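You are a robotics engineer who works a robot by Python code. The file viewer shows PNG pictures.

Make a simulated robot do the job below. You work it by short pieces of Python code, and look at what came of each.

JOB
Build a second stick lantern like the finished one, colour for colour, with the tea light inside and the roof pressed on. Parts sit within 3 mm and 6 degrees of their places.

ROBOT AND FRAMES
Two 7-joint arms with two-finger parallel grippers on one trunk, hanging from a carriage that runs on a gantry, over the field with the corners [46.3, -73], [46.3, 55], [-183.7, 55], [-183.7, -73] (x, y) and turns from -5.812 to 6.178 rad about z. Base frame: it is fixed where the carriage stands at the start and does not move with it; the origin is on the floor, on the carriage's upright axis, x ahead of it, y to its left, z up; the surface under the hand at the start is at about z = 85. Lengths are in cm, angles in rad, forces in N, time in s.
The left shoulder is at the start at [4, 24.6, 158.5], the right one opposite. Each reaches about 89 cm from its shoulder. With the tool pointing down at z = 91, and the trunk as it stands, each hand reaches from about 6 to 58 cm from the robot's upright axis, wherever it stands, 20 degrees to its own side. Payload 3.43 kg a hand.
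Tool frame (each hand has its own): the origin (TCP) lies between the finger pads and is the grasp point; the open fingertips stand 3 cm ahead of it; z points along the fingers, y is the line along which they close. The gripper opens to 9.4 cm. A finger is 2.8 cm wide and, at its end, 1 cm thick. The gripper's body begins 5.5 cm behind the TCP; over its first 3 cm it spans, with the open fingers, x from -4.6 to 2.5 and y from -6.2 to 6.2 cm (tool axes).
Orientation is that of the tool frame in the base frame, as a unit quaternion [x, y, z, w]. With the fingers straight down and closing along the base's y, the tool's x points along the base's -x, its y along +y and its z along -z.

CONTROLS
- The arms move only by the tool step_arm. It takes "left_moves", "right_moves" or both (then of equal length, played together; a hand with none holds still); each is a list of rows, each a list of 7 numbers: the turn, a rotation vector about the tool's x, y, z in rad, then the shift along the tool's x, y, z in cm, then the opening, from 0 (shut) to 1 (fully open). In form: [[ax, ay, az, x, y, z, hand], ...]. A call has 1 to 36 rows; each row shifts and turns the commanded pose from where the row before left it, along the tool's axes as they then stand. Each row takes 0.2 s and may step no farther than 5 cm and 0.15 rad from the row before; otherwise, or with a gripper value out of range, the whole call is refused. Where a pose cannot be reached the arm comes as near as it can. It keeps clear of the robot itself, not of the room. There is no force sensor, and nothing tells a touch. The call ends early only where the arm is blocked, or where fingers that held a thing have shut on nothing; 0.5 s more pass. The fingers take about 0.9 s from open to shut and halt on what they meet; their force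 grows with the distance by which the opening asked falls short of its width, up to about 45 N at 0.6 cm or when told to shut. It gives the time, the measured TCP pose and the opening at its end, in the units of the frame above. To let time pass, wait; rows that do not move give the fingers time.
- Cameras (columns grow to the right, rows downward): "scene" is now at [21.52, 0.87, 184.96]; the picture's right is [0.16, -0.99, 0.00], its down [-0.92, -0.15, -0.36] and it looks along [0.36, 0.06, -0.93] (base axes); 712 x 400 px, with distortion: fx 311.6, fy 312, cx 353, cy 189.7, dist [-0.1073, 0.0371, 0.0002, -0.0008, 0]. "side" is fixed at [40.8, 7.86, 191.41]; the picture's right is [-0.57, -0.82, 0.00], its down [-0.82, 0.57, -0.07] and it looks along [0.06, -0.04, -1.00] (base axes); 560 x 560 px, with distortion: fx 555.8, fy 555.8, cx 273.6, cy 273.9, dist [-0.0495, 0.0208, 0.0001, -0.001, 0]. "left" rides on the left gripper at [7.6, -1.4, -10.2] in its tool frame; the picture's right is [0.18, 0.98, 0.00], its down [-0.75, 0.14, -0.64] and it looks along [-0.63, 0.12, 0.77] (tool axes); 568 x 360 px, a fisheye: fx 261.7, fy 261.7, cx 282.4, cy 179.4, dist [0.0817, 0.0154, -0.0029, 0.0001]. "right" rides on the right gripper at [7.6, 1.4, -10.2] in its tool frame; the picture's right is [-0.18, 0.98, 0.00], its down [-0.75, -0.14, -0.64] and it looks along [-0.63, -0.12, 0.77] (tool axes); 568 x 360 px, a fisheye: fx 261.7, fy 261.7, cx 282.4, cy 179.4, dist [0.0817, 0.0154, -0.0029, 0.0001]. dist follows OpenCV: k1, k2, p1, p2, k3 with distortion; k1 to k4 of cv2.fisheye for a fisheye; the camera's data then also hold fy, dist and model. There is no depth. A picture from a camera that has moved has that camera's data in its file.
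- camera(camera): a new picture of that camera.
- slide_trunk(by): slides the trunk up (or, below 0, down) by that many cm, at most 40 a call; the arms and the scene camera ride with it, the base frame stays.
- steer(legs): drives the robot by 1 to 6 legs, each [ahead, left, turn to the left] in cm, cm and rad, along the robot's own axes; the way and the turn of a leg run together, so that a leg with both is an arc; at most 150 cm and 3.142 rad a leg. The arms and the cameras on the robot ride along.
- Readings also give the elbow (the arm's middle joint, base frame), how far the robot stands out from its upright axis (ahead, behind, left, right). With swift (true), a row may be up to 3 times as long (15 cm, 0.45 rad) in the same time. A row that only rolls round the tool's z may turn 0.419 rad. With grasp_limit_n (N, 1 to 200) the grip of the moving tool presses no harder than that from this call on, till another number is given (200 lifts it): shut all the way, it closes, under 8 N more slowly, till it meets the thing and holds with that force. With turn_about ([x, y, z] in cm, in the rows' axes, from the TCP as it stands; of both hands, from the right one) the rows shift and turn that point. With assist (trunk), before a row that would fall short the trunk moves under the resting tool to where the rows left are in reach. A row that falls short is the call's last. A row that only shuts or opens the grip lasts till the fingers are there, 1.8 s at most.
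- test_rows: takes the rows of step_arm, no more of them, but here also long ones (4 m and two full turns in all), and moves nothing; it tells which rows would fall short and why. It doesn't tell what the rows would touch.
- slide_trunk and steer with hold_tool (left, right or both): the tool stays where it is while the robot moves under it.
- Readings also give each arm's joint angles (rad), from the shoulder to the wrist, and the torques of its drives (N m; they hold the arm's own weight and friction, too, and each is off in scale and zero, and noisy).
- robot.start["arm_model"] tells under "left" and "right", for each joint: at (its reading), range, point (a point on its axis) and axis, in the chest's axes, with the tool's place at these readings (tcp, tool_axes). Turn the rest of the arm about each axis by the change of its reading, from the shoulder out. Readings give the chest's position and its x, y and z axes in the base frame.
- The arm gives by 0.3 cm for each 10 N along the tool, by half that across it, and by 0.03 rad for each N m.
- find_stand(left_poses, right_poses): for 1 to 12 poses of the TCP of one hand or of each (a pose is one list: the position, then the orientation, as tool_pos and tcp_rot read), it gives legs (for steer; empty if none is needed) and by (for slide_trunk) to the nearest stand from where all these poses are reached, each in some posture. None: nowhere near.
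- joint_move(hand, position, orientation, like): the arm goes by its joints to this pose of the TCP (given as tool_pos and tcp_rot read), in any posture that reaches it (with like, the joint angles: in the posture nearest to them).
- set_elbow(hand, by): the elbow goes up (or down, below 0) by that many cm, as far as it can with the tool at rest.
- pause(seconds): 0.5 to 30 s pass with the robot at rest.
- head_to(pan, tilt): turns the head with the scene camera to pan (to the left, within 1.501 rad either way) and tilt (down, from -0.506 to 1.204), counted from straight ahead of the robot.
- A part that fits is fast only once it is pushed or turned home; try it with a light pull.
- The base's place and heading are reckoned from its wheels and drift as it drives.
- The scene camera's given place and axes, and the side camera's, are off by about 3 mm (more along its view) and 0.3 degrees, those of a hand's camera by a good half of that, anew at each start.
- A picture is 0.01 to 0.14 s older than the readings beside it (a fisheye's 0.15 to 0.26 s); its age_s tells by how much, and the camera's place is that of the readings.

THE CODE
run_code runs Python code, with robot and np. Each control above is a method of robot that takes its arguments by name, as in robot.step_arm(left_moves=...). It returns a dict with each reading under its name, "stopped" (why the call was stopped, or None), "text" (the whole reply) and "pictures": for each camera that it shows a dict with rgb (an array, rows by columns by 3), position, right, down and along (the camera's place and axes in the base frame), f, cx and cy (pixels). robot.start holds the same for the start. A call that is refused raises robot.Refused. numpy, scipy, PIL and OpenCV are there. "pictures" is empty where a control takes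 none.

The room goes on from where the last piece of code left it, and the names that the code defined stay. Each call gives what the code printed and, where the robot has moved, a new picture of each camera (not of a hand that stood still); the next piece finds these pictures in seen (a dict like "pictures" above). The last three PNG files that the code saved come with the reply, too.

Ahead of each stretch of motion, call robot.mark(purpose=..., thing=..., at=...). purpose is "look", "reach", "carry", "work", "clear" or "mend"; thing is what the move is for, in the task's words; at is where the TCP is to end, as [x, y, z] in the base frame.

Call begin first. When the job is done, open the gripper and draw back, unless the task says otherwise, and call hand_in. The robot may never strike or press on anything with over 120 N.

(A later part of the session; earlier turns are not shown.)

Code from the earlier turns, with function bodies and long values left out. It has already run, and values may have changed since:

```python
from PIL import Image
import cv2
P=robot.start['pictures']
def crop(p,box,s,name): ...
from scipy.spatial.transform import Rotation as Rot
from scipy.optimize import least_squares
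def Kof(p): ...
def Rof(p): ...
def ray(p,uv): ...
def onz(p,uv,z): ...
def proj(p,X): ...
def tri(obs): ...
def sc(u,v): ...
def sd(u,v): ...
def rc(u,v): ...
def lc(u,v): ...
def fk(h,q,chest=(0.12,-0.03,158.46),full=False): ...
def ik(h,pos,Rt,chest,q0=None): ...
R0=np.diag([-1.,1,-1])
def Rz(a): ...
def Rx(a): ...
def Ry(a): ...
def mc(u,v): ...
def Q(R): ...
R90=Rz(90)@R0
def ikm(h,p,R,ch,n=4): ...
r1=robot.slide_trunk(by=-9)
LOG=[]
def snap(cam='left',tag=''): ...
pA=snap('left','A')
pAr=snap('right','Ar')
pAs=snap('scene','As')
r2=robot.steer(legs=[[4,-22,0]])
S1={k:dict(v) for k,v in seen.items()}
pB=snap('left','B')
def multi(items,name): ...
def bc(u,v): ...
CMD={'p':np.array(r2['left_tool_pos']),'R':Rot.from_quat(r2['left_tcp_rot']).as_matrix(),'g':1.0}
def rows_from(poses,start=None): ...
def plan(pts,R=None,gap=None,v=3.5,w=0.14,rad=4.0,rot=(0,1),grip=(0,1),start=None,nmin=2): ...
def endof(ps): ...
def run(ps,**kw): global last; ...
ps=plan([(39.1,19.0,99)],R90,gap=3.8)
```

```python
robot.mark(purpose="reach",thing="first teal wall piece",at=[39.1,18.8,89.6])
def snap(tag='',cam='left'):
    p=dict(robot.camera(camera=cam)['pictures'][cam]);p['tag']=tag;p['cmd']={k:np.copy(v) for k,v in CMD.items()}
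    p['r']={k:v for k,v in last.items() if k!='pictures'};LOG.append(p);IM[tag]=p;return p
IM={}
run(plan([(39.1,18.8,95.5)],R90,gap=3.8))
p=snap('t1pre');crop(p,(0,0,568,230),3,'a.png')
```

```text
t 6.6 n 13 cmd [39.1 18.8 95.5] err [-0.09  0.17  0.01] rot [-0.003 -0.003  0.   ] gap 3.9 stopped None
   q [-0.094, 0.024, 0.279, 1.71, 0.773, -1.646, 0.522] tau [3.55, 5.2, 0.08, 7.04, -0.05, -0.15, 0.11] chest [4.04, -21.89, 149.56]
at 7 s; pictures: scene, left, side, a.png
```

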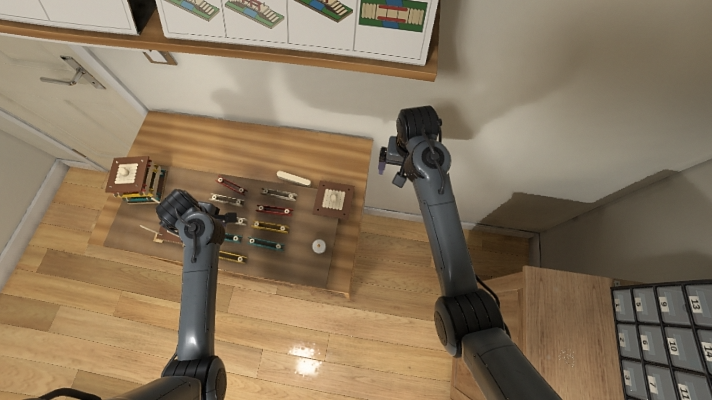

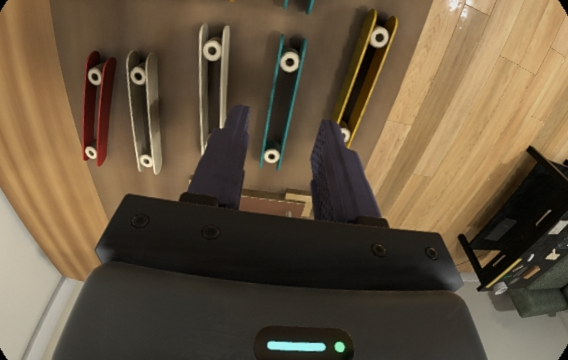

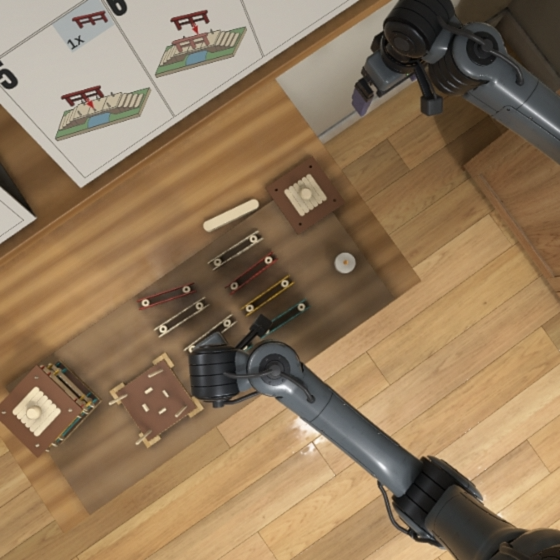

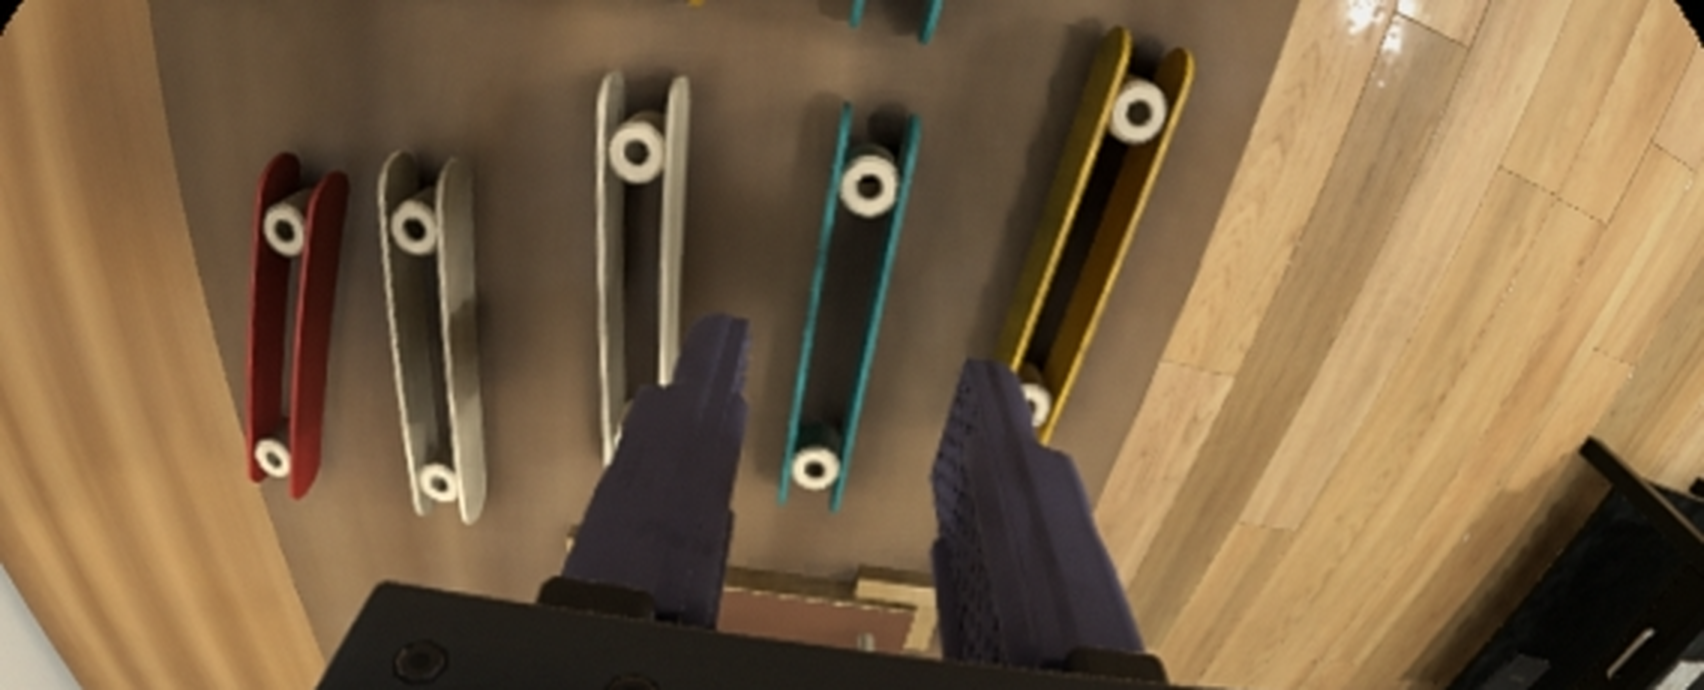

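```python
from scipy.ndimage import map_coordinates
from scipy.special import erf
def samp(p,X,ch=None):
    uv=proj(p,X.reshape(-1,3)).reshape(-1,2);im=p['rgb'].astype(float)
    o=np.stack([map_coordinates(im[...,c],[uv[:,1],uv[:,0]],order=1,mode='nearest') for c in range(3)],-1)
    return o.reshape(X.shape[:-1]+(3,))
def ring(p,c,ro=0.68,ri=0.29,search=0.7,ax=np.eye(3)):
    c=np.array(c,float);st=0.04;h=ro+search+0.1;g=np.arange(-h,h+1e-6,st)
    G=np.stack(np.meshgrid(g,g,indexing='ij'),-1);X=c+G[...,:1]*ax[:,0]+G[...,1:]*ax[:,1]
    I=samp(p,X).min(-1).astype(np.float32)
    n=int((ro+.1)/st);t=np.arange(-n,n+1)*st;r=np.hypot(*np.meshgrid(t,t));T=((r<ro)&(r>ri)).astype(np.float32)
    M=cv2.matchTemplate(I,cv2.GaussianBlur(T,(0,0),1.5),cv2.TM_CCOEFF_NORMED);i,j=np.unravel_index(M.argmax(),M.shape)
    x0=np.array([g[i+n],g[j+n]]);m=np.linalg.norm(G-x0,axis=-1)<ro+.15;Gm=G[m];Im=I[m]
    def f(a):
        r=np.linalg.norm(Gm-a[:2],axis=1);so=.5*(1+erf((r-a[2])/a[4]));si=.5*(1+erf((a[3]-r)/a[4]))
        return a[5]*(1-so-si)+a[6]*so+a[7]*si-Im
    s=least_squares(f,[*x0,ro,ri,.08,Im.max(),Im.min(),Im.min()],loss='soft_l1',f_scale=8).x
    Xc=c+s[0]*ax[:,0]+s[1]*ax[:,1]
    return Xc,proj(p,Xc),s[2:5],float(M.max())
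BU={'red1+':(56.35,26.12),'red1-':(54.0,18.5),'wA+':(50.45,26.2),'wA-':(50.1,18.2),'wB+':(44.2,23.9),'wB-':(44.5,15.9),'teal1+':(39.1,23.8),'teal1-':(39.1,15.85),'yel1+':(33.9,20.9),'yel1-':(33.55,12.9),
'wC+':(54.9,10.83),'wC-':(54.6,2.86),'red2+':(49.4,10.85),'red2-':(49.7,2.86),'yel2+':(44.3,10.85),'yel2-':(44.3,2.9),'teal2+':(39.25,10.85),'teal2-':(38.95,2.9)}
IM.update({'L0':P['left'],'R0':P['right'],'side0':P['side'],'LA':pA,'LB':pB})
for k in ['L0','R0','side0','LA','LB','t1pre']:
    for n,c in BU.items():
        u=proj(IM[k],[*c,87.7]);H,W=IM[k]['rgb'].shape[:2]
        if 8<u[0]<W-8 and 8<u[1]<H-8:
            X,uv,s,m=ring(IM[k],[*c,87.7])
            if m>.6: print(k,n,X[:2],uv,s,round(m,2))
```

```text
L0 red1+ [56.309 26.116] [204.25   51.706] [0.636 0.274 0.168] 0.95
L0 red1- [53.961 18.463] [150.025  29.32 ] [0.661 0.266 0.157] 0.95
L0 wC+ [54.876 10.76 ] [100.739  33.807] [0.615 0.276 0.173] 0.69
L0 wC- [54.595  2.723] [55.81  31.648] [0.606 0.275 0.174] 0.74
R0 red1+ [56.344 26.196] [492.409  28.626] [0.659 0.272 0.175] 0.93
R0 red1- [53.978 18.558] [451.259  12.867] [0.645 0.281 0.153] 0.95
R0 wC+ [54.872 10.866] [401.949  21.396] [0.631 0.274 0.149] 0.68
R0 wC- [54.567  2.846] [345.689  24.572] [0.609 0.273 0.159] 0.76
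side0 red1+ [56.381 26.286] [144.94  302.483] [0.662 0.223 0.179] 0.93
side0 red1- [54.039 18.573] [186.005 289.102] [0.489 0.394 0.298] 0.94
side0 wA+ [50.431 26.294] [162.767 328.729] [0.667 0.248 0.211] 0.77
side0 wA- [50.135 18.286] [199.076 305.363] [0.642 0.246 0.215] 0.76
side0 wB+ [44.26  23.931] [191.942 348.778] [0.642 0.227 0.195] 0.79
side0 wB- [44.541 15.911] [226.599 322.705] [0.655 0.233 0.191] 0.78
side0 teal1+ [39.156 23.878] [207.776 371.341] [0.675 0.256 0.216] 0.94
side0 teal1- [39.198 15.881] [243.117 346.281] [0.614 0.274 0.242] 0.93
side0 yel1+ [33.926 20.889] [237.144 385.384] [0.483 0.376 0.279] 0.92
side0 yel1- [33.658 12.876] [273.516 361.561] [0.631 0.251 0.223] 0.91
side0 wC+ [54.961 10.88 ] [217.078 261.564] [0.628 0.253 0.191] 0.72
side0 wC- [54.687  2.887] [252.905 238.473] [0.664 0.25  0.198] 0.76
side0 red2+ [49.482 10.877] [233.719 285.472] [0.627 0.255 0.217] 0.95
side0 red2- [49.761  2.866] [268.009 259.772] [0.664 0.241 0.203] 0.94
side0 yel2+ [44.385 10.868] [249.336 307.83 ] [0.685 0.229 0.201] 0.91
side0 yel2- [44.396  2.858] [284.49  283.159] [0.664 0.228 0.188] 0.93
side0 teal2+ [39.36  10.871] [264.766 330.023] [0.647 0.252 0.225] 0.93
side0 teal2- [39.044  2.866] [300.951 306.673] [0.657 0.241 0.197] 0.93
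LA red1+ [56.377 26.285] [182.914  72.268] [0.668 0.273 0.132] 0.97
LA red1- [54.039 18.615] [114.813  45.098] [0.654 0.281 0.124] 0.96
LA wA+ [50.454 26.359] [185.045  13.865] [0.63  0.285 0.111] 0.75
LA wC+ [54.924 10.935] [58.584 51.306] [0.633 0.277 0.146] 0.7
LA wC- [54.649  2.938] [ 9.944 49.335] [0.632 0.255 0.134] 0.71
LB red1+ [56.389 26.131] [394.073  73.899] [0.654 0.273 0.132] 0.96
LB red1- [54.055 18.483] [330.786  32.802] [0.657 0.276 0.115] 0.96
LB wA+ [50.49 26.21] [415.461  19.18 ] [0.64  0.281 0.118] 0.76
LB wC+ [54.941 10.808] [248.783  26.382] [0.647 0.27  0.122] 0.7
LB wC- [54.677  2.82 ] [166.787  14.479] [0.63  0.296 0.109] 0.72
t1pre red1+ [56.245 26.539] [ 90.752 152.706] [0.676 0.272 0.128] 0.94
t1pre red1- [53.996 18.878] [94.468 76.548] [0.649 0.302 0.105] 0.95
t1pre wA+ [50.314 26.572] [146.182 161.034] [0.656 0.268 0.126] 0.77
t1pre wA- [50.109 18.565] [137.809  76.01 ] [0.648 0.297 0.097] 0.79
t1pre wB- [44.483 16.118] [211.814  50.491] [0.652 0.286 0.08 ] 0.81
t1pre teal1+ [39.076 24.096] [271.188 156.201] [0.657 0.273 0.13 ] 0.95
t1pre teal1- [39.13  16.072] [289.35   61.816] [0.66  0.291 0.088] 0.95
t1pre yel1- [33.573 13.016] [379.076  37.245] [0.649 0.295 0.089] 0.94
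at 7 s; pictures: none, as the robot has not moved
```

```python
OBS=[];PT={n:np.array([*c,87.7]) for n,c in BU.items()}
for k in ['L0','R0','side0','LA','LB','t1pre']:
    for n,c in BU.items():
        u=proj(IM[k],[*c,87.7]);H,W=IM[k]['rgb'].shape[:2]
        if 8<u[0]<W-8 and 8<u[1]<H-8:
            X,uv,s,m=ring(IM[k],[*c,87.7])
            if m>.6: OBS.append((k,n,uv,0.2))
IM.update({'scene0':P['scene'],'scene1':S1['scene'],'side1':S1['side']})
PRE={'L0','R0','LA','scene0'}
def camof(k): return 'side' if k.startswith('side') else 'scene' if k.startswith('scene') else 'right' if k.startswith('R') else 'left'
for k,names in (('scene0',list(BU)),('scene1',['red2+','red2-','yel2+','yel2-','teal2+','teal2-','yel1-','teal1-','red1-'])):
    for n in names:
        X,uv,s,m=ring(IM[k],PT[n])
        if m>.6 and n[0]!='w': OBS.append((k,n,uv,0.25))
def corr(p,e,d=None,nz=None):
    R=Rof(p);U,_,Vt=np.linalg.svd(R);R=U@Vt
    pos=p['position']+R@e[:3];R=R@Rot.from_rotvec(e[3:]).as_matrix()
    if nz is not None: pos=pos+nz[:3];R=Rot.from_rotvec(nz[3:]).as_matrix()@R
    if d is not None: Z=Rot.from_rotvec([0,0,d[2]]).as_matrix();pos=Z@pos+[d[0],d[1],0];R=Z@R
    q=dict(p);q.update(position=pos,right=R[:,0],down=R[:,1],along=R[:,2]);return q
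CAMS=['left','right','side','scene'];EXTRA=[]
def BA():
    global E,DR,NZ,DSP,ZT
    ks=sorted({o[0] for o in OBS});ns=sorted({o[1] for o in OBS})
    grp={k:[o for o in OBS if o[0]==k] for k in ks}
    def un(x):
        E={c:x[6*i:6*i+6] for i,c in enumerate(CAMS)};DR=x[24:27];D,Z=x[27:29];o=29
        NZ={k:x[o+6*i:o+6*i+6] for i,k in enumerate(ks)};o+=6*len(ks)
        return E,DR,D,Z,NZ,{n:x[o+3*i:o+3*i+3] for i,n in enumerate(ns)}
    def f(x):
        E,DR,D,Z,NZ,X=un(x);r=[]
        for k in ks:
            q=corr(IM[k],E[camof(k)],DR if k in PRE else None,NZ[k])
            r.append(((proj(q,[X[o[1]] for o in grp[k]]).reshape(-1,2)-[o[2] for o in grp[k]])/np.array([[o[3]] for o in grp[k]])).ravel())
        for k in ks: r.append(NZ[k]/(np.array([.05]*3+[.001]*3)*(1e-2 if camof(k)=='side' else 1)))
        for c in CAMS: r.append(E[c]/(np.array([.12]*3+[.002]*3)*(1 if c in('left','right') else 2)))
        r.append(DR/[.15,.15,.002])
        for n in ns:
            if n in BU:
                r.append([(X[n][2]-Z)/.01])
                if n[-1]=='+': r.append([(np.linalg.norm(X[n]-X[n[:-1]+'-'])-D)/.005])
        for g in EXTRA: r.append(g(X,D,E))
        return np.concatenate(r)
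    x0=np.r_[np.zeros(27),8,87.7,np.zeros(6*len(ks)),np.concatenate([PT[n] for n in ns])]
    s=least_squares(f,x0,x_scale='jac',max_nfev=15);E,DR,DSP,ZT,NZ,X=un(s.x);PT.update(X)
    sd_=np.sqrt(np.diag(np.linalg.inv(s.jac.T@s.jac)))
    print('rms',np.sqrt(np.mean(s.fun[:2*len(OBS)]**2)),'D',DSP,sd_[27],'Z',ZT,sd_[28],'drift',DR)
    for c in CAMS: print(c,E[c][:3],E[c][3:]*1000)
    print('sd left',sd_[:3],sd_[3:6]*1000)
    return s
def C(k): return corr(IM[k],E[camof(k)],DR if k in PRE else None,NZ.get(k))
s=BA()
for n in BU: print(n,PT[n])
for k in NZ: print(k,NZ[k][:3],NZ[k][3:]*1000)
p=IM['t1pre'];Rm=Rot.from_quat(p['r']['left_tcp_rot']).as_matrix();print(Rm.T@(p['position']-p['r']['left_tool_pos']),Rm.T@Rof(p))
```

```text
rms 400.7857743403378 D 47.008008757520976 0.055637038839919134 Z 78.53482295621802 0.16427919945030986 drift [-3.924  2.751  0.066]
left [ 14.714   6.287 -39.111] [120.615 339.711 -29.165]
right [-20.069  14.57  -23.175] [ 185.568  160.483 -140.233]
side [   7.011    2.737 -253.392] [ -68.774   46.45  -329.49 ]
scene [-14.416  17.799 -33.973] [-178.643 -126.993  293.947]
sd left [0.083 0.092 0.092] [1.096 0.983 1.041]
red1+ [ 9.757 72.574 77.116]
red1- [ 6.032 26.254 77.107]
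wA+ [-0.116 54.629 78.582]
wA- [19.505 12.005 78.636]
wB+ [-15.555  47.71   78.484]
wB- [ 8.267  7.368 78.611]
teal1+ [-61.918  56.564  78.401]
teal1- [-32.257  20.312  78.061]
yel1+ [-71.456  50.747  78.536]
yel1- [-44.948  12.113  78.26 ]
wC+ [17.464 29.975 78.502]
wC- [ 31.497 -14.397  77.621]
red2+ [-45.433  44.208  78.251]
red2- [-14.096   9.548  77.667]
yel2+ [-54.155  42.723  78.291]
yel2- [-24.67    6.452  77.887]
teal2+ [105.284   8.066  91.81 ]
teal2- [63.73  36.291 72.849]
L0 [-4.369  5.118  9.668] [-37.021 110.546   9.614]
LA [-6.53   8.859 10.116] [  3.376 156.76   -4.166]
LB [-2.031 -4.79   6.727] [-159.752   44.717   73.073]
R0 [-1.012 -4.997  6.019] [23.194 54.701 56.653]
scene0 [-31.33   18.433 -17.676] [191.332 325.849 485.434]
scene1 [-11.975  -9.289  22.135] [-172.965  -12.808   61.753]
side0 [-0.     0.     0.001] [0.006 0.007 0.003]
t1pre [-7.425 -0.203  5.554] [238.293 305.752  25.041]
[  7.419  -1.449 -10.355] [[ 0.184 -0.754 -0.63 ]
 [ 0.983  0.14   0.118]
 [-0.001 -0.641  0.767]]
at 7 s; pictures: none, as the robot has not moved
```

```python
PT={n:np.array([*c,87.7]) for n,c in BU.items()}
for k in sorted({o[0] for o in OBS}):
    g=[o for o in OBS if o[0]==k]
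    r=proj(corr(IM[k],np.zeros(6),np.zeros(3),np.zeros(6)),[PT[o[1]] for o in g]).reshape(-1,2)-[o[2] for o in g]
    r1_=np.array([proj(IM[k],PT[o[1]])-o[2] for o in g])
    print(k,len(g),np.abs(r).max(),np.abs(r1_).max())
import scipy;print(scipy.__version__,cv2.__version__)
```

```text
L0 4 0.7009535099850837 0.707642284726063
LA 5 1.6199811985636927 1.5964624364465863
LB 5 0.7864707867747427 0.7803503715593649
R0 4 0.3907221973546484 0.39565756126876295
scene0 12 14274.588165609699 14274.593413240591
scene1 9 0.6074307518204023 0.606094462158751
side0 18 0.8330226762898292 0.8264491643478777
t1pre 8 4.6752727547285815 4.653566958264449
1.16.1 4.12.0
at 7 s; pictures: none, as the robot has not moved
```

```python
OBS=[o for o in OBS if np.abs(proj(IM[o[0]],PT[o[1]])-o[2]).max()<8]
s=BA()
for n in BU: print(n,PT[n])
for k in NZ: print(k,NZ[k][:3],NZ[k][3:]*1000)
```

```text
rms 0.45915914921021495 D 8.01871327988861 0.019670459217007406 Z 87.68209232770447 0.13395371910442264 drift [ 0.058 -0.071  0.002]
left [ 0.095 -0.111 -0.096] [-1.074 -0.265  1.458]
right [ 0.013 -0.047 -0.038] [ 0.631  0.708 -0.402]
side [0.026 0.009 0.035] [-1.079  0.115 -0.828]
scene [ 0.069  0.045 -0.047] [ 0.559  0.201 -2.608]
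sd left [0.056 0.075 0.087] [1.597 1.304 1.284]
red1+ [56.235 26.305 87.68 ]
red1- [53.904 18.633 87.687]
wA+ [50.308 26.368 87.679]
wA- [50.041 18.353 87.683]
wB+ [44.126 23.948 87.682]
wB- [44.422 15.935 87.682]
teal1+ [39.048 23.922 87.683]
teal1- [39.074 15.904 87.682]
yel1+ [33.789 20.893 87.682]
yel1- [33.515 12.878 87.682]
wC+ [54.8   10.939 87.682]
wC- [54.528  2.925 87.681]
red2+ [49.342 10.916 87.682]
red2- [49.64   2.903 87.682]
yel2+ [44.268 10.91  87.682]
yel2- [44.309  2.891 87.682]
teal2+ [39.223 10.912 87.682]
teal2- [38.934  2.898 87.682]
L0 [ 0.031  0.043 -0.003] [ 0.63  -0.411  0.301]
LA [-0.013 -0.051  0.013] [-0.709  0.131  0.2  ]
LB [-0.02   0.034  0.033] [0.217 0.128 1.24 ]
R0 [-0.01   0.004 -0.   ] [0.099 0.142 0.191]
scene0 [-0.002 -0.004  0.004] [-0.095 -0.032  0.099]
scene1 [-0.     0.    -0.003] [ 0.031 -0.014  0.048]
side0 [-0. -0. -0.] [0. 0. 0.]
t1pre [ 0.015 -0.026 -0.042] [ 0.083  0.081 -2.062]
at 7 s; pictures: none, as the robot has not moved
```

```python
EXTRA=[lambda X,D,E:[(D-8.0)/.01]]
from PIL import ImageDraw
def over(p,lines,box,s,name=None,col=(0,255,0)):
    im=Image.fromarray(p['rgb']).crop(box);im=im.resize((int(im.width*s),int(im.height*s)),Image.BICUBIC);d=ImageDraw.Draw(im)
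    for L in lines:
        c=col
        if isinstance(L,tuple): L,c=L
        uv=(proj(p,L).reshape(-1,2)-box[:2]+.5)*s-.5
        if len(uv)==1: u,v=uv[0];d.line([u-4,v,u+4,v],fill=c);d.line([u,v-4,u,v+4],fill=c)
        else: d.line([tuple(x) for x in uv],fill=c)
    if name: im.save(name)
    return im
def circ(c,r,ax=np.eye(3)):
    t=np.linspace(0,2*np.pi,40);return np.array(c)+r*(np.cos(t)[:,None]*ax[:,0]+np.sin(t)[:,None]*ax[:,1])
def seg(a,b): return np.linspace(a,b,12)
def stick(c,u,w,L=11.4,H=1.8):
    t=np.linspace(-np.pi/2,np.pi/2,12)[:,None];r=H/2;a=L/2-r
    A=c+u*(a+r*np.cos(t))+w*r*np.sin(t);B=c-u*(a+r*np.cos(t))-w*r*np.sin(t)
    return np.r_[A,seg(A[-1],B[0]),B,seg(B[-1],A[0])]
def piece(a,b,L=11.4,H=1.8,W=1.65,up=np.array([0,0,1.])):
    u=(b-a)/np.linalg.norm(b-a);n=np.cross(up,u);c=(a+b)/2-up*H/2
    return [stick(c+n*W/2,u,up,L,H),stick(c-n*W/2,u,up,L,H),circ(a,.65),circ(b,.65)]
Ls=sum([piece(PT[n+'+'],PT[n+'-']) for n in ('red1','wA','wB','teal1','yel1')],[])
over(C('t1pre'),Ls,(70,15,245,185),6,'a.png');over(C('t1pre'),Ls,(245,0,420,180),6,'b.png')
def cc(u,v): return ((u+.5)/5-.5,340+(v+.5)/5-.5)
def s1(u,v): return (100+(u+.5)/8-.5,145+(v+.5)/8-.5)
for n,a,b,c in [('top++',(546,321),(408,424),(233,342)),('top+-',(741,184),(616,460),(390,369)),('top--',(877,385),(537,684),None),('top-+',(679,523),(321,646),(188,498)),
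  ('bot++',(634,276),(568,517),(298,405)),('bot-+',(755,456),(495,718),(259,548)),('stub+x',(743,253),(642,573),(357,443)),('stub+y',(726,340),(570,619),(308,476)),('stub-x',(812,355),(601,689),None),('stub-y',(828,268),(679,640),(388,488))]:
    o=[(C('side1'),cc(*a)),(C('scene1'),s1(*b))]+([(C('scene0'),sc(*c))] if c else [])
    print(n,*tri(o))
print('bot+-',*tri([(C('side1'),cc(812,152)),(C('LB'),(478+(1085-800+.5)/6-.5,57.5/6-.5)),(C('scene0'),sc(441,429))]))
print('corner+-',*tri([(C('side1'),cc(817,97)),(C('LB'),(478+(1093-800+.5)/6-.5,160.5/6-.5))]))
print('bracket+-',*tri([(C('side1'),cc(825,62)),(C('LB'),(478+(1097-800+.5)/6-.5,213.5/6-.5))]))
print('model base corner top',*tri([(C('side1'),cc(505,303)),(C('LB'),(478+(1184-800+.5)/6-.5,230.5/6-.5)),(C('LA'),(300+(364+.5)/5-.5,8.5/5-.5))]))
print('model base corner bottom',*tri([(C('side1'),cc(511,301)),(C('LB'),(478+(1147-800+.5)/6-.5,222.5/6-.5)),(C('LA'),(300+(350+.5)/5-.5,8.5/5-.5))]))
def ac(u,v): return (300+(u+.5)/5-.5,(v+.5)/5-.5)
print('model roof corner',*tri([(C('LA'),ac(599,65)),(C('L0'),mc(458,14)),(C('scene1'),s1(330,368)),(C('side1'),cc(412,349))]))
print('model roof corner',*tri([(C('LA'),ac(1224,201)),(C('L0'),mc(1064,100)),(C('scene1'),s1(43,378)),(C('side1'),cc(188,587))]))
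```

```text
top++ [44.248 38.994 97.682] [array([ 0.06, -0.33]), array([-0.08,  0.02]), array([-0.09,  0.08])]
top+- [44.268 30.986 97.55 ] [array([ 0.58, -0.59]), array([0.08, 0.1 ]), array([-0.53, -0.1 ])]
top-- [36.242 31.131 97.328] [array([-0.11, -0.76]), array([-0.36,  0.36])]
top-+ [36.217 39.04  97.567] [array([ 0.29, -0.71]), array([-0.08,  0.01]), array([-0.35,  0.13])]
bot++ [44.109 38.816 87.424] [array([-0.06, -0.1 ]), array([-0.1 ,  0.25]), array([ 0.06, -0.17])]
bot-+ [36.098 38.811 87.369] [array([ 0.06, -0.25]), array([-0.1 ,  0.33]), array([-0.06, -0.24])]
stub+x [42.494 34.946 87.606] [array([-0.03, -0.13]), array([-0.07,  0.1 ]), array([ 0.02, -0.03])]
stub+y [40.268 37.216 87.503] [array([ 0.14, -0.6 ]), array([-0.15,  0.2 ]), array([-0.18, -0.02])]
stub-x [37.94  34.955 87.582] [array([-0.02, -0.11]), array([-0.05,  0.05])]
stub-y [40.288 32.639 87.567] [array([-0.03, -0.45]), array([-0.15, -0.03]), array([-0.05,  0.21])]
bot+- [44.251 29.594 94.785] [array([-3.33, -0.52]), array([ -8.36, -35.03]), array([-2.25, -6.6 ])]
corner+- [46.64  27.513 99.286] [array([-7.67, -6.03]), array([  3.88, -26.49])]
bracket+- [ 47.343  26.261 100.928] [array([-7.48, -6.35]), array([  5.33, -28.88])]
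model base corner top [46.01  43.464 87.185] [array([-0.19,  0.17]), array([ 0.07, -0.24]), array([-0.49,  0.24])]
model base corner bottom [46.047 43.582 86.078] [array([-0.19, -0.15]), array([ 0.13, -0.61]), array([-0.03,  0.3 ])]
model roof corner [46.042 43.741 96.509] [array([-1.5 ,  0.15]), array([-0.03,  0.18]), array([-0.26,  0.03]), array([-0.05,  0.23])]
model roof corner [43.778 54.095 97.246] [array([-1.46, -1.51]), array([-0.67,  0.09]), array([-0.82, -0.28]), array([ 0.  , -0.09])]
at 7 s; pictures: a.png, b.png
```

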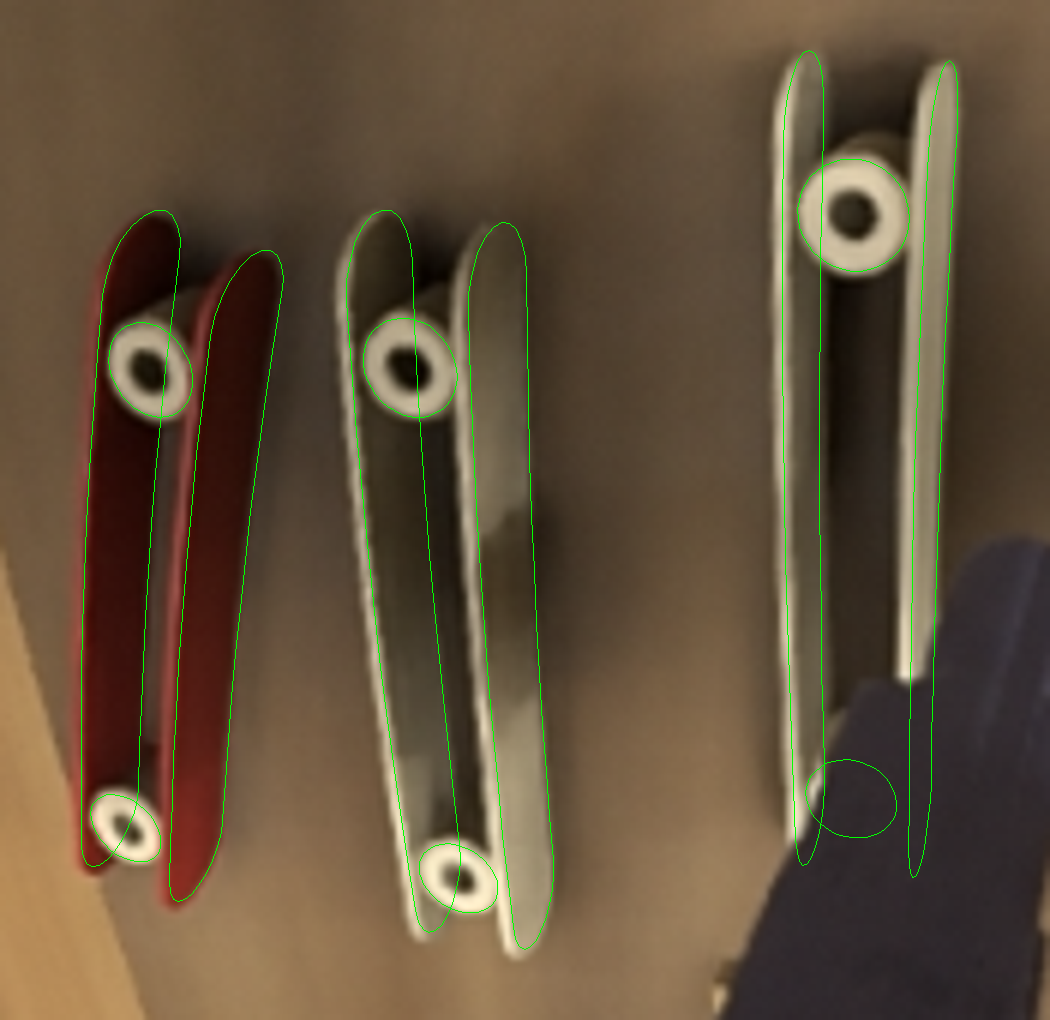

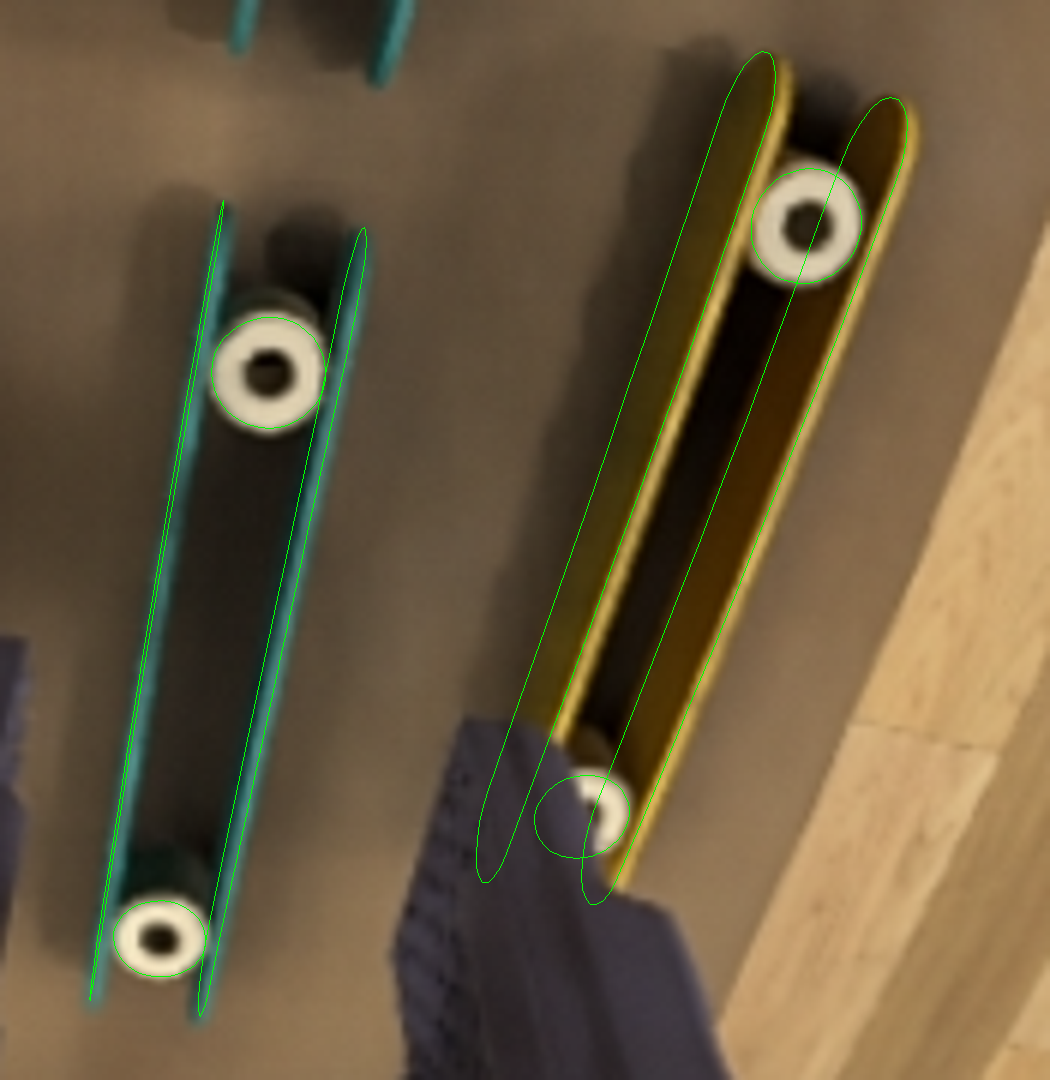

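```python
def pc(n):
    a,b=PT[n+'+'],PT[n+'-'];u=(a-b)/np.linalg.norm(a-b);return (a+b)/2,np.degrees(np.arctan2(u[1],u[0])),u
def hold(g,s=None):
    s=s or CMD;return [(s['p'].copy(),s['R'].copy(),g/9.4)]
c,yaw,u=pc('teal1')
ps=plan([(39.1,18.68,89.6)],Rz(yaw)@R0,v=2.5)
run(ps+hold(0,endof(ps)),grasp_limit_n=16)
p=snap('t1grip');crop(p,(130,0,440,240),4,'a.png')
```

```text
t 10.1 n 5 cmd [39.1  18.68 89.6 ] err [ 0.01  0.19 -0.03] rot [ 0.    -0.003  0.002] gap 1.65 stopped None
   q [-0.017, -0.103, 0.428, 1.529, 0.698, -1.438, 0.45] tau [4.35, 2.66, -0.95, 7.34, 0.02, -0.02, 0.07] chest [4.05, -21.89, 149.56]
at 10 s; pictures: scene, left, side, a.png
```

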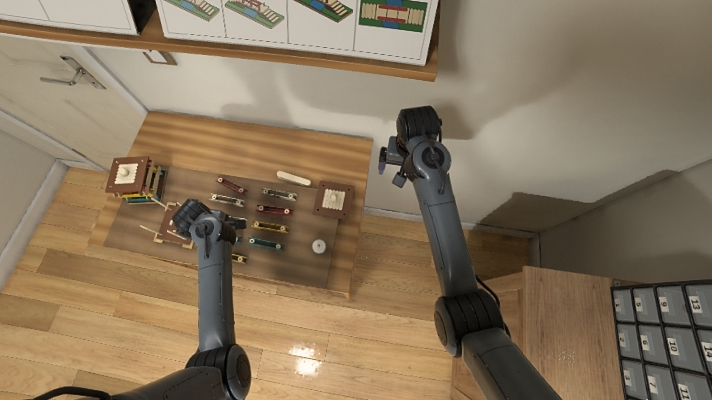

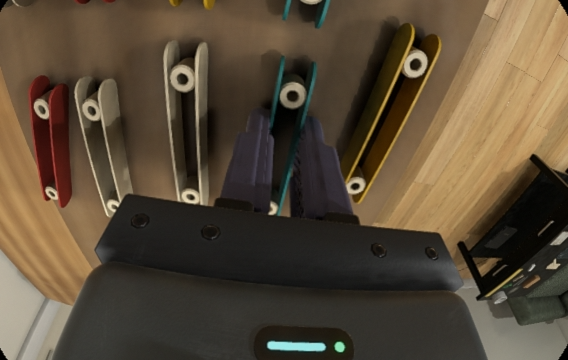

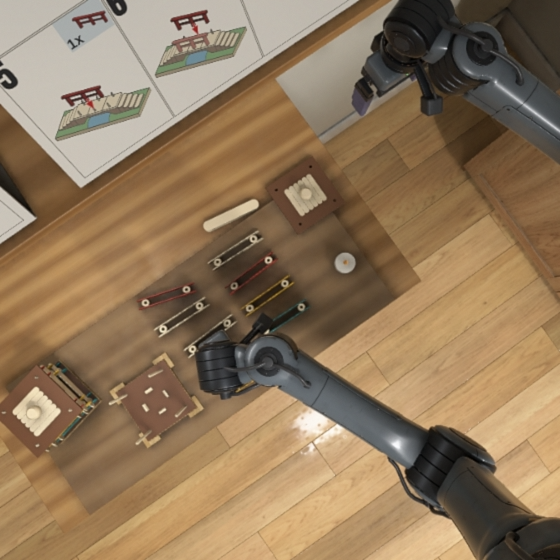

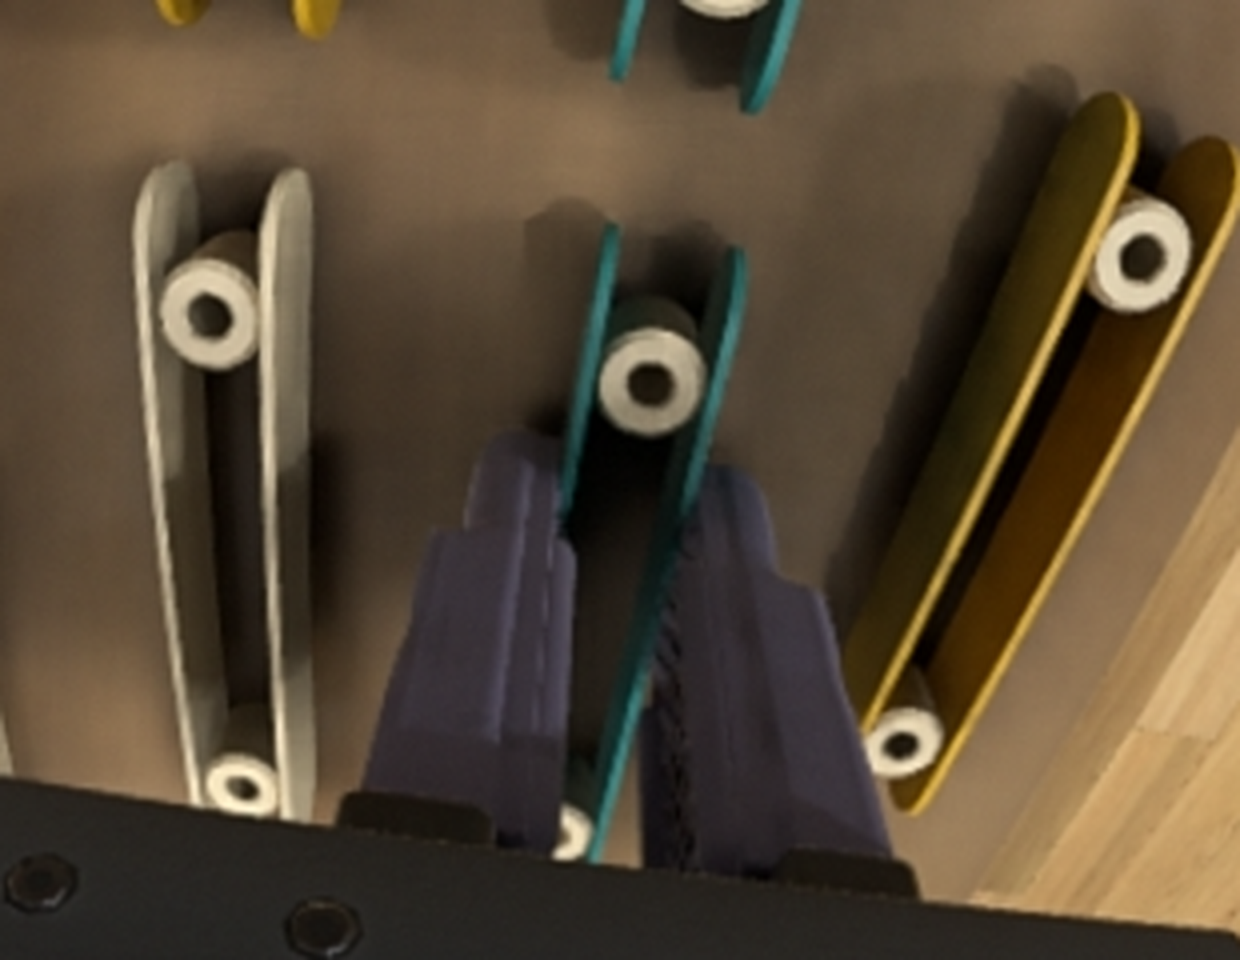

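```python
robot.mark(purpose="carry",thing="first teal wall piece",at=[44.2,33.9,90.9])
run(plan([(39.1,18.9,103.2),(41.5,29.0,103.0)],R90,rad=5))
p=snap('t1mid');crop(p,(80,0,480,240),4,'a.png')
```

```text
t 12.2 n 8 cmd [ 41.5  29.  103. ] err [-0.11  0.07 -0.06] rot [-0.003  0.    -0.004] gap 1.65 stopped None
   q [0.037, 0.222, 0.4, 1.669, 0.733, -1.859, 0.44] tau [5.24, 9.79, 1.23, 7.36, 0.1, 0.1, 0.11] chest [4.04, -21.89, 149.56]
at 12 s; pictures: scene, left, side, a.png
```

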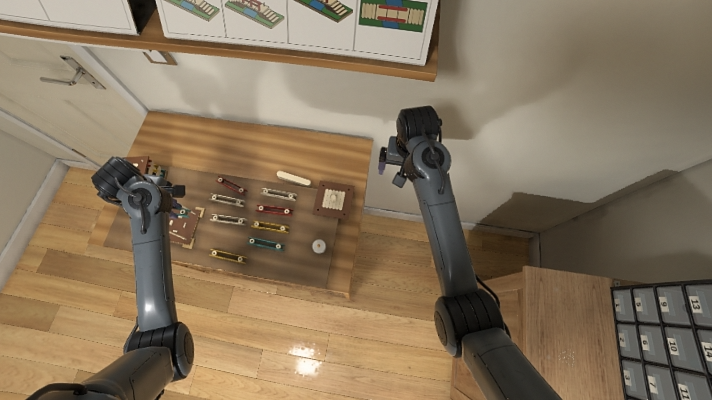

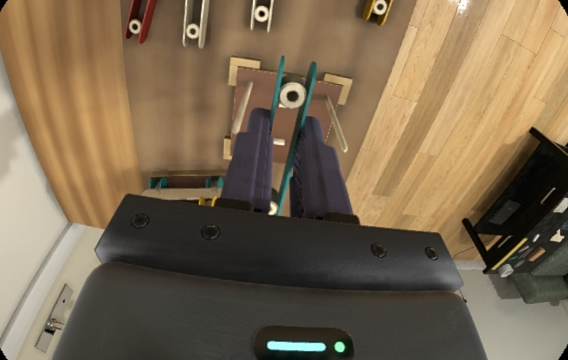

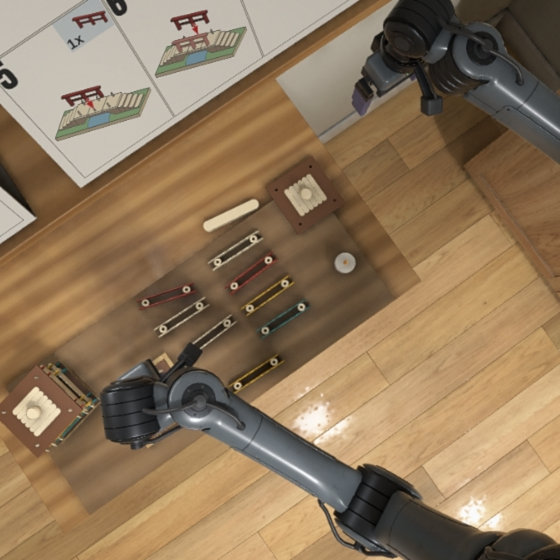

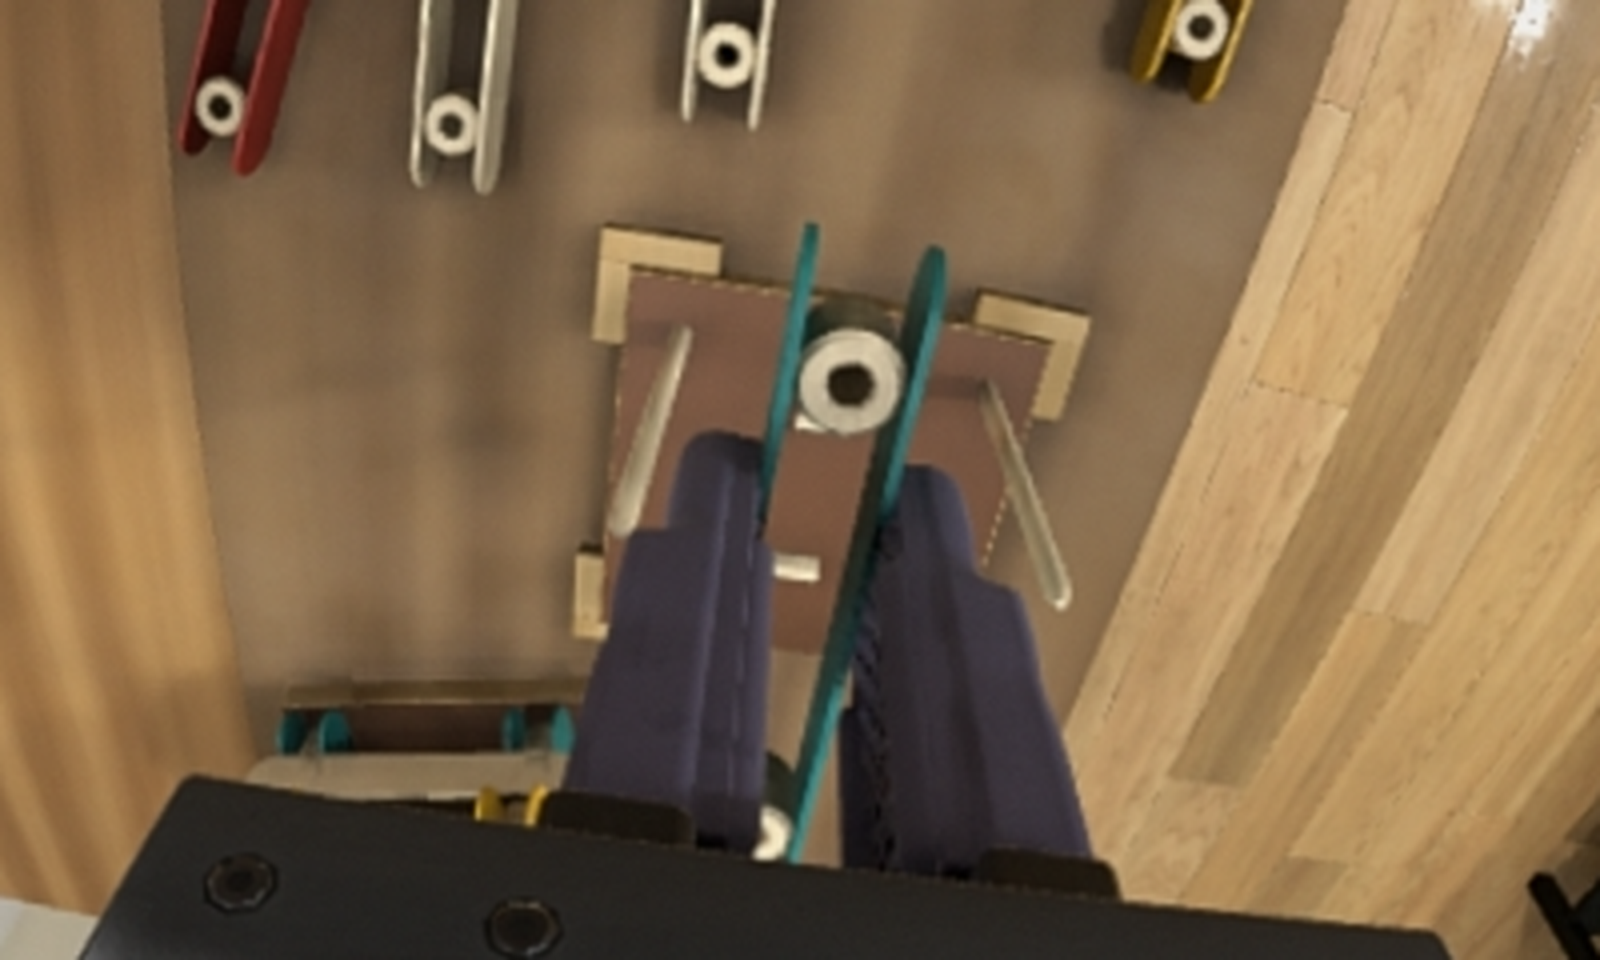

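```python
def addrings(k,names):
    q=corr(IM[k],E[camof(k)])
    for n in names:
        X,uv,s,m=ring(q,PT[n],search=.4);ok=m>.6 and np.linalg.norm(X-PT[n])<.4
        print(k,n,X-PT[n],s,round(m,2),ok)
        if ok: OBS.append((k,n,uv,0.25))
addrings('t1grip',['wB-','wB+','wA-','red1+','red1-','yel1-']);addrings('t1mid',['red1+','wA+','wB+','yel1+'])
s=BA()
def basemodel(b,zt=97.6,zb=87.1,a=5.5,k=6.3,zk=86.9,pr=.25):
    Z=Rz(b[2]);c=np.array([b[0],b[1],0]);L=[]
    T=lambda v:c+Z@np.array(v,float)
    for sx in(1,-1):
        for sy in(1,-1):
            L+=[circ(T([4*sx,4*sy,zb]),pr),circ(T([4*sx,4*sy,zt-.6]),pr),([T([4*sx,4*sy,zt])],(255,0,0))]
            L+=[seg(T([k*sx,k*sy,zk]),T([3.2*sx,k*sy,zk])),seg(T([k*sx,k*sy,zk]),T([k*sx,3.2*sy,zk]))]
        L+=[seg(T([a*sx,-a,zb]),T([a*sx,a,zb])),seg(T([-a,a*sx,zb]),T([a,a*sx,zb]))]
    return L
B=[40.2,34.95,0]
over(C('t1mid'),basemodel(B),(215,50,365,170),10,'a.png')
over(C('side1'),basemodel(B),(100,345,210,455),10,'b.png')
over(C('LB'),basemodel(B),(470,0,568,50),10,'c.png')
```

```text
t1grip wB- [ 0.131 -0.16   0.   ] [0.654 0.29  0.071] 0.72 True
t1grip wB+ [ 0.18  -0.149  0.   ] [0.627 0.271 0.113] 0.8 True
t1grip wA- [ 0.123 -0.192  0.   ] [0.647 0.283 0.076] 0.74 True
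t1grip red1+ [ 0.185 -0.245  0.   ] [0.658 0.273 0.147] 0.9 True
t1grip red1- [ 0.14  -0.225  0.   ] [0.65  0.294 0.087] 0.91 True
t1grip yel1- [ 0.095 -0.075  0.   ] [0.658 0.305 0.076] 0.92 True
t1mid red1+ [ 0.089 -0.108  0.   ] [0.65  0.302 0.114] 0.96 True
t1mid wA+ [ 0.059 -0.108  0.   ] [0.667 0.292 0.113] 0.79 True
t1mid wB+ [ 0.01  -0.077  0.   ] [0.676 0.269 0.114] 0.77 True
t1mid yel1+ [-0.021 -0.005  0.   ] [0.647 0.294 0.111] 0.88 True
rms 0.4825732679304045 D 8.004152045728757 0.00862174463438337 Z 87.74337151345058 0.10405120108787352 drift [ 0.062 -0.071  0.001]
left [ 0.071 -0.059 -0.068] [-0.708 -0.267  0.576]
right [ 0.04  -0.023 -0.019] [ 0.299  0.919 -0.402]
side [-0.012  0.003  0.071] [-0.676  0.349  0.683]
scene [ 0.049  0.023 -0.011] [ 0.711  0.439 -1.489]
sd left [0.047 0.07  0.079] [1.438 1.248 1.215]
at 12 s; pictures: a.png, b.png, c.png
```

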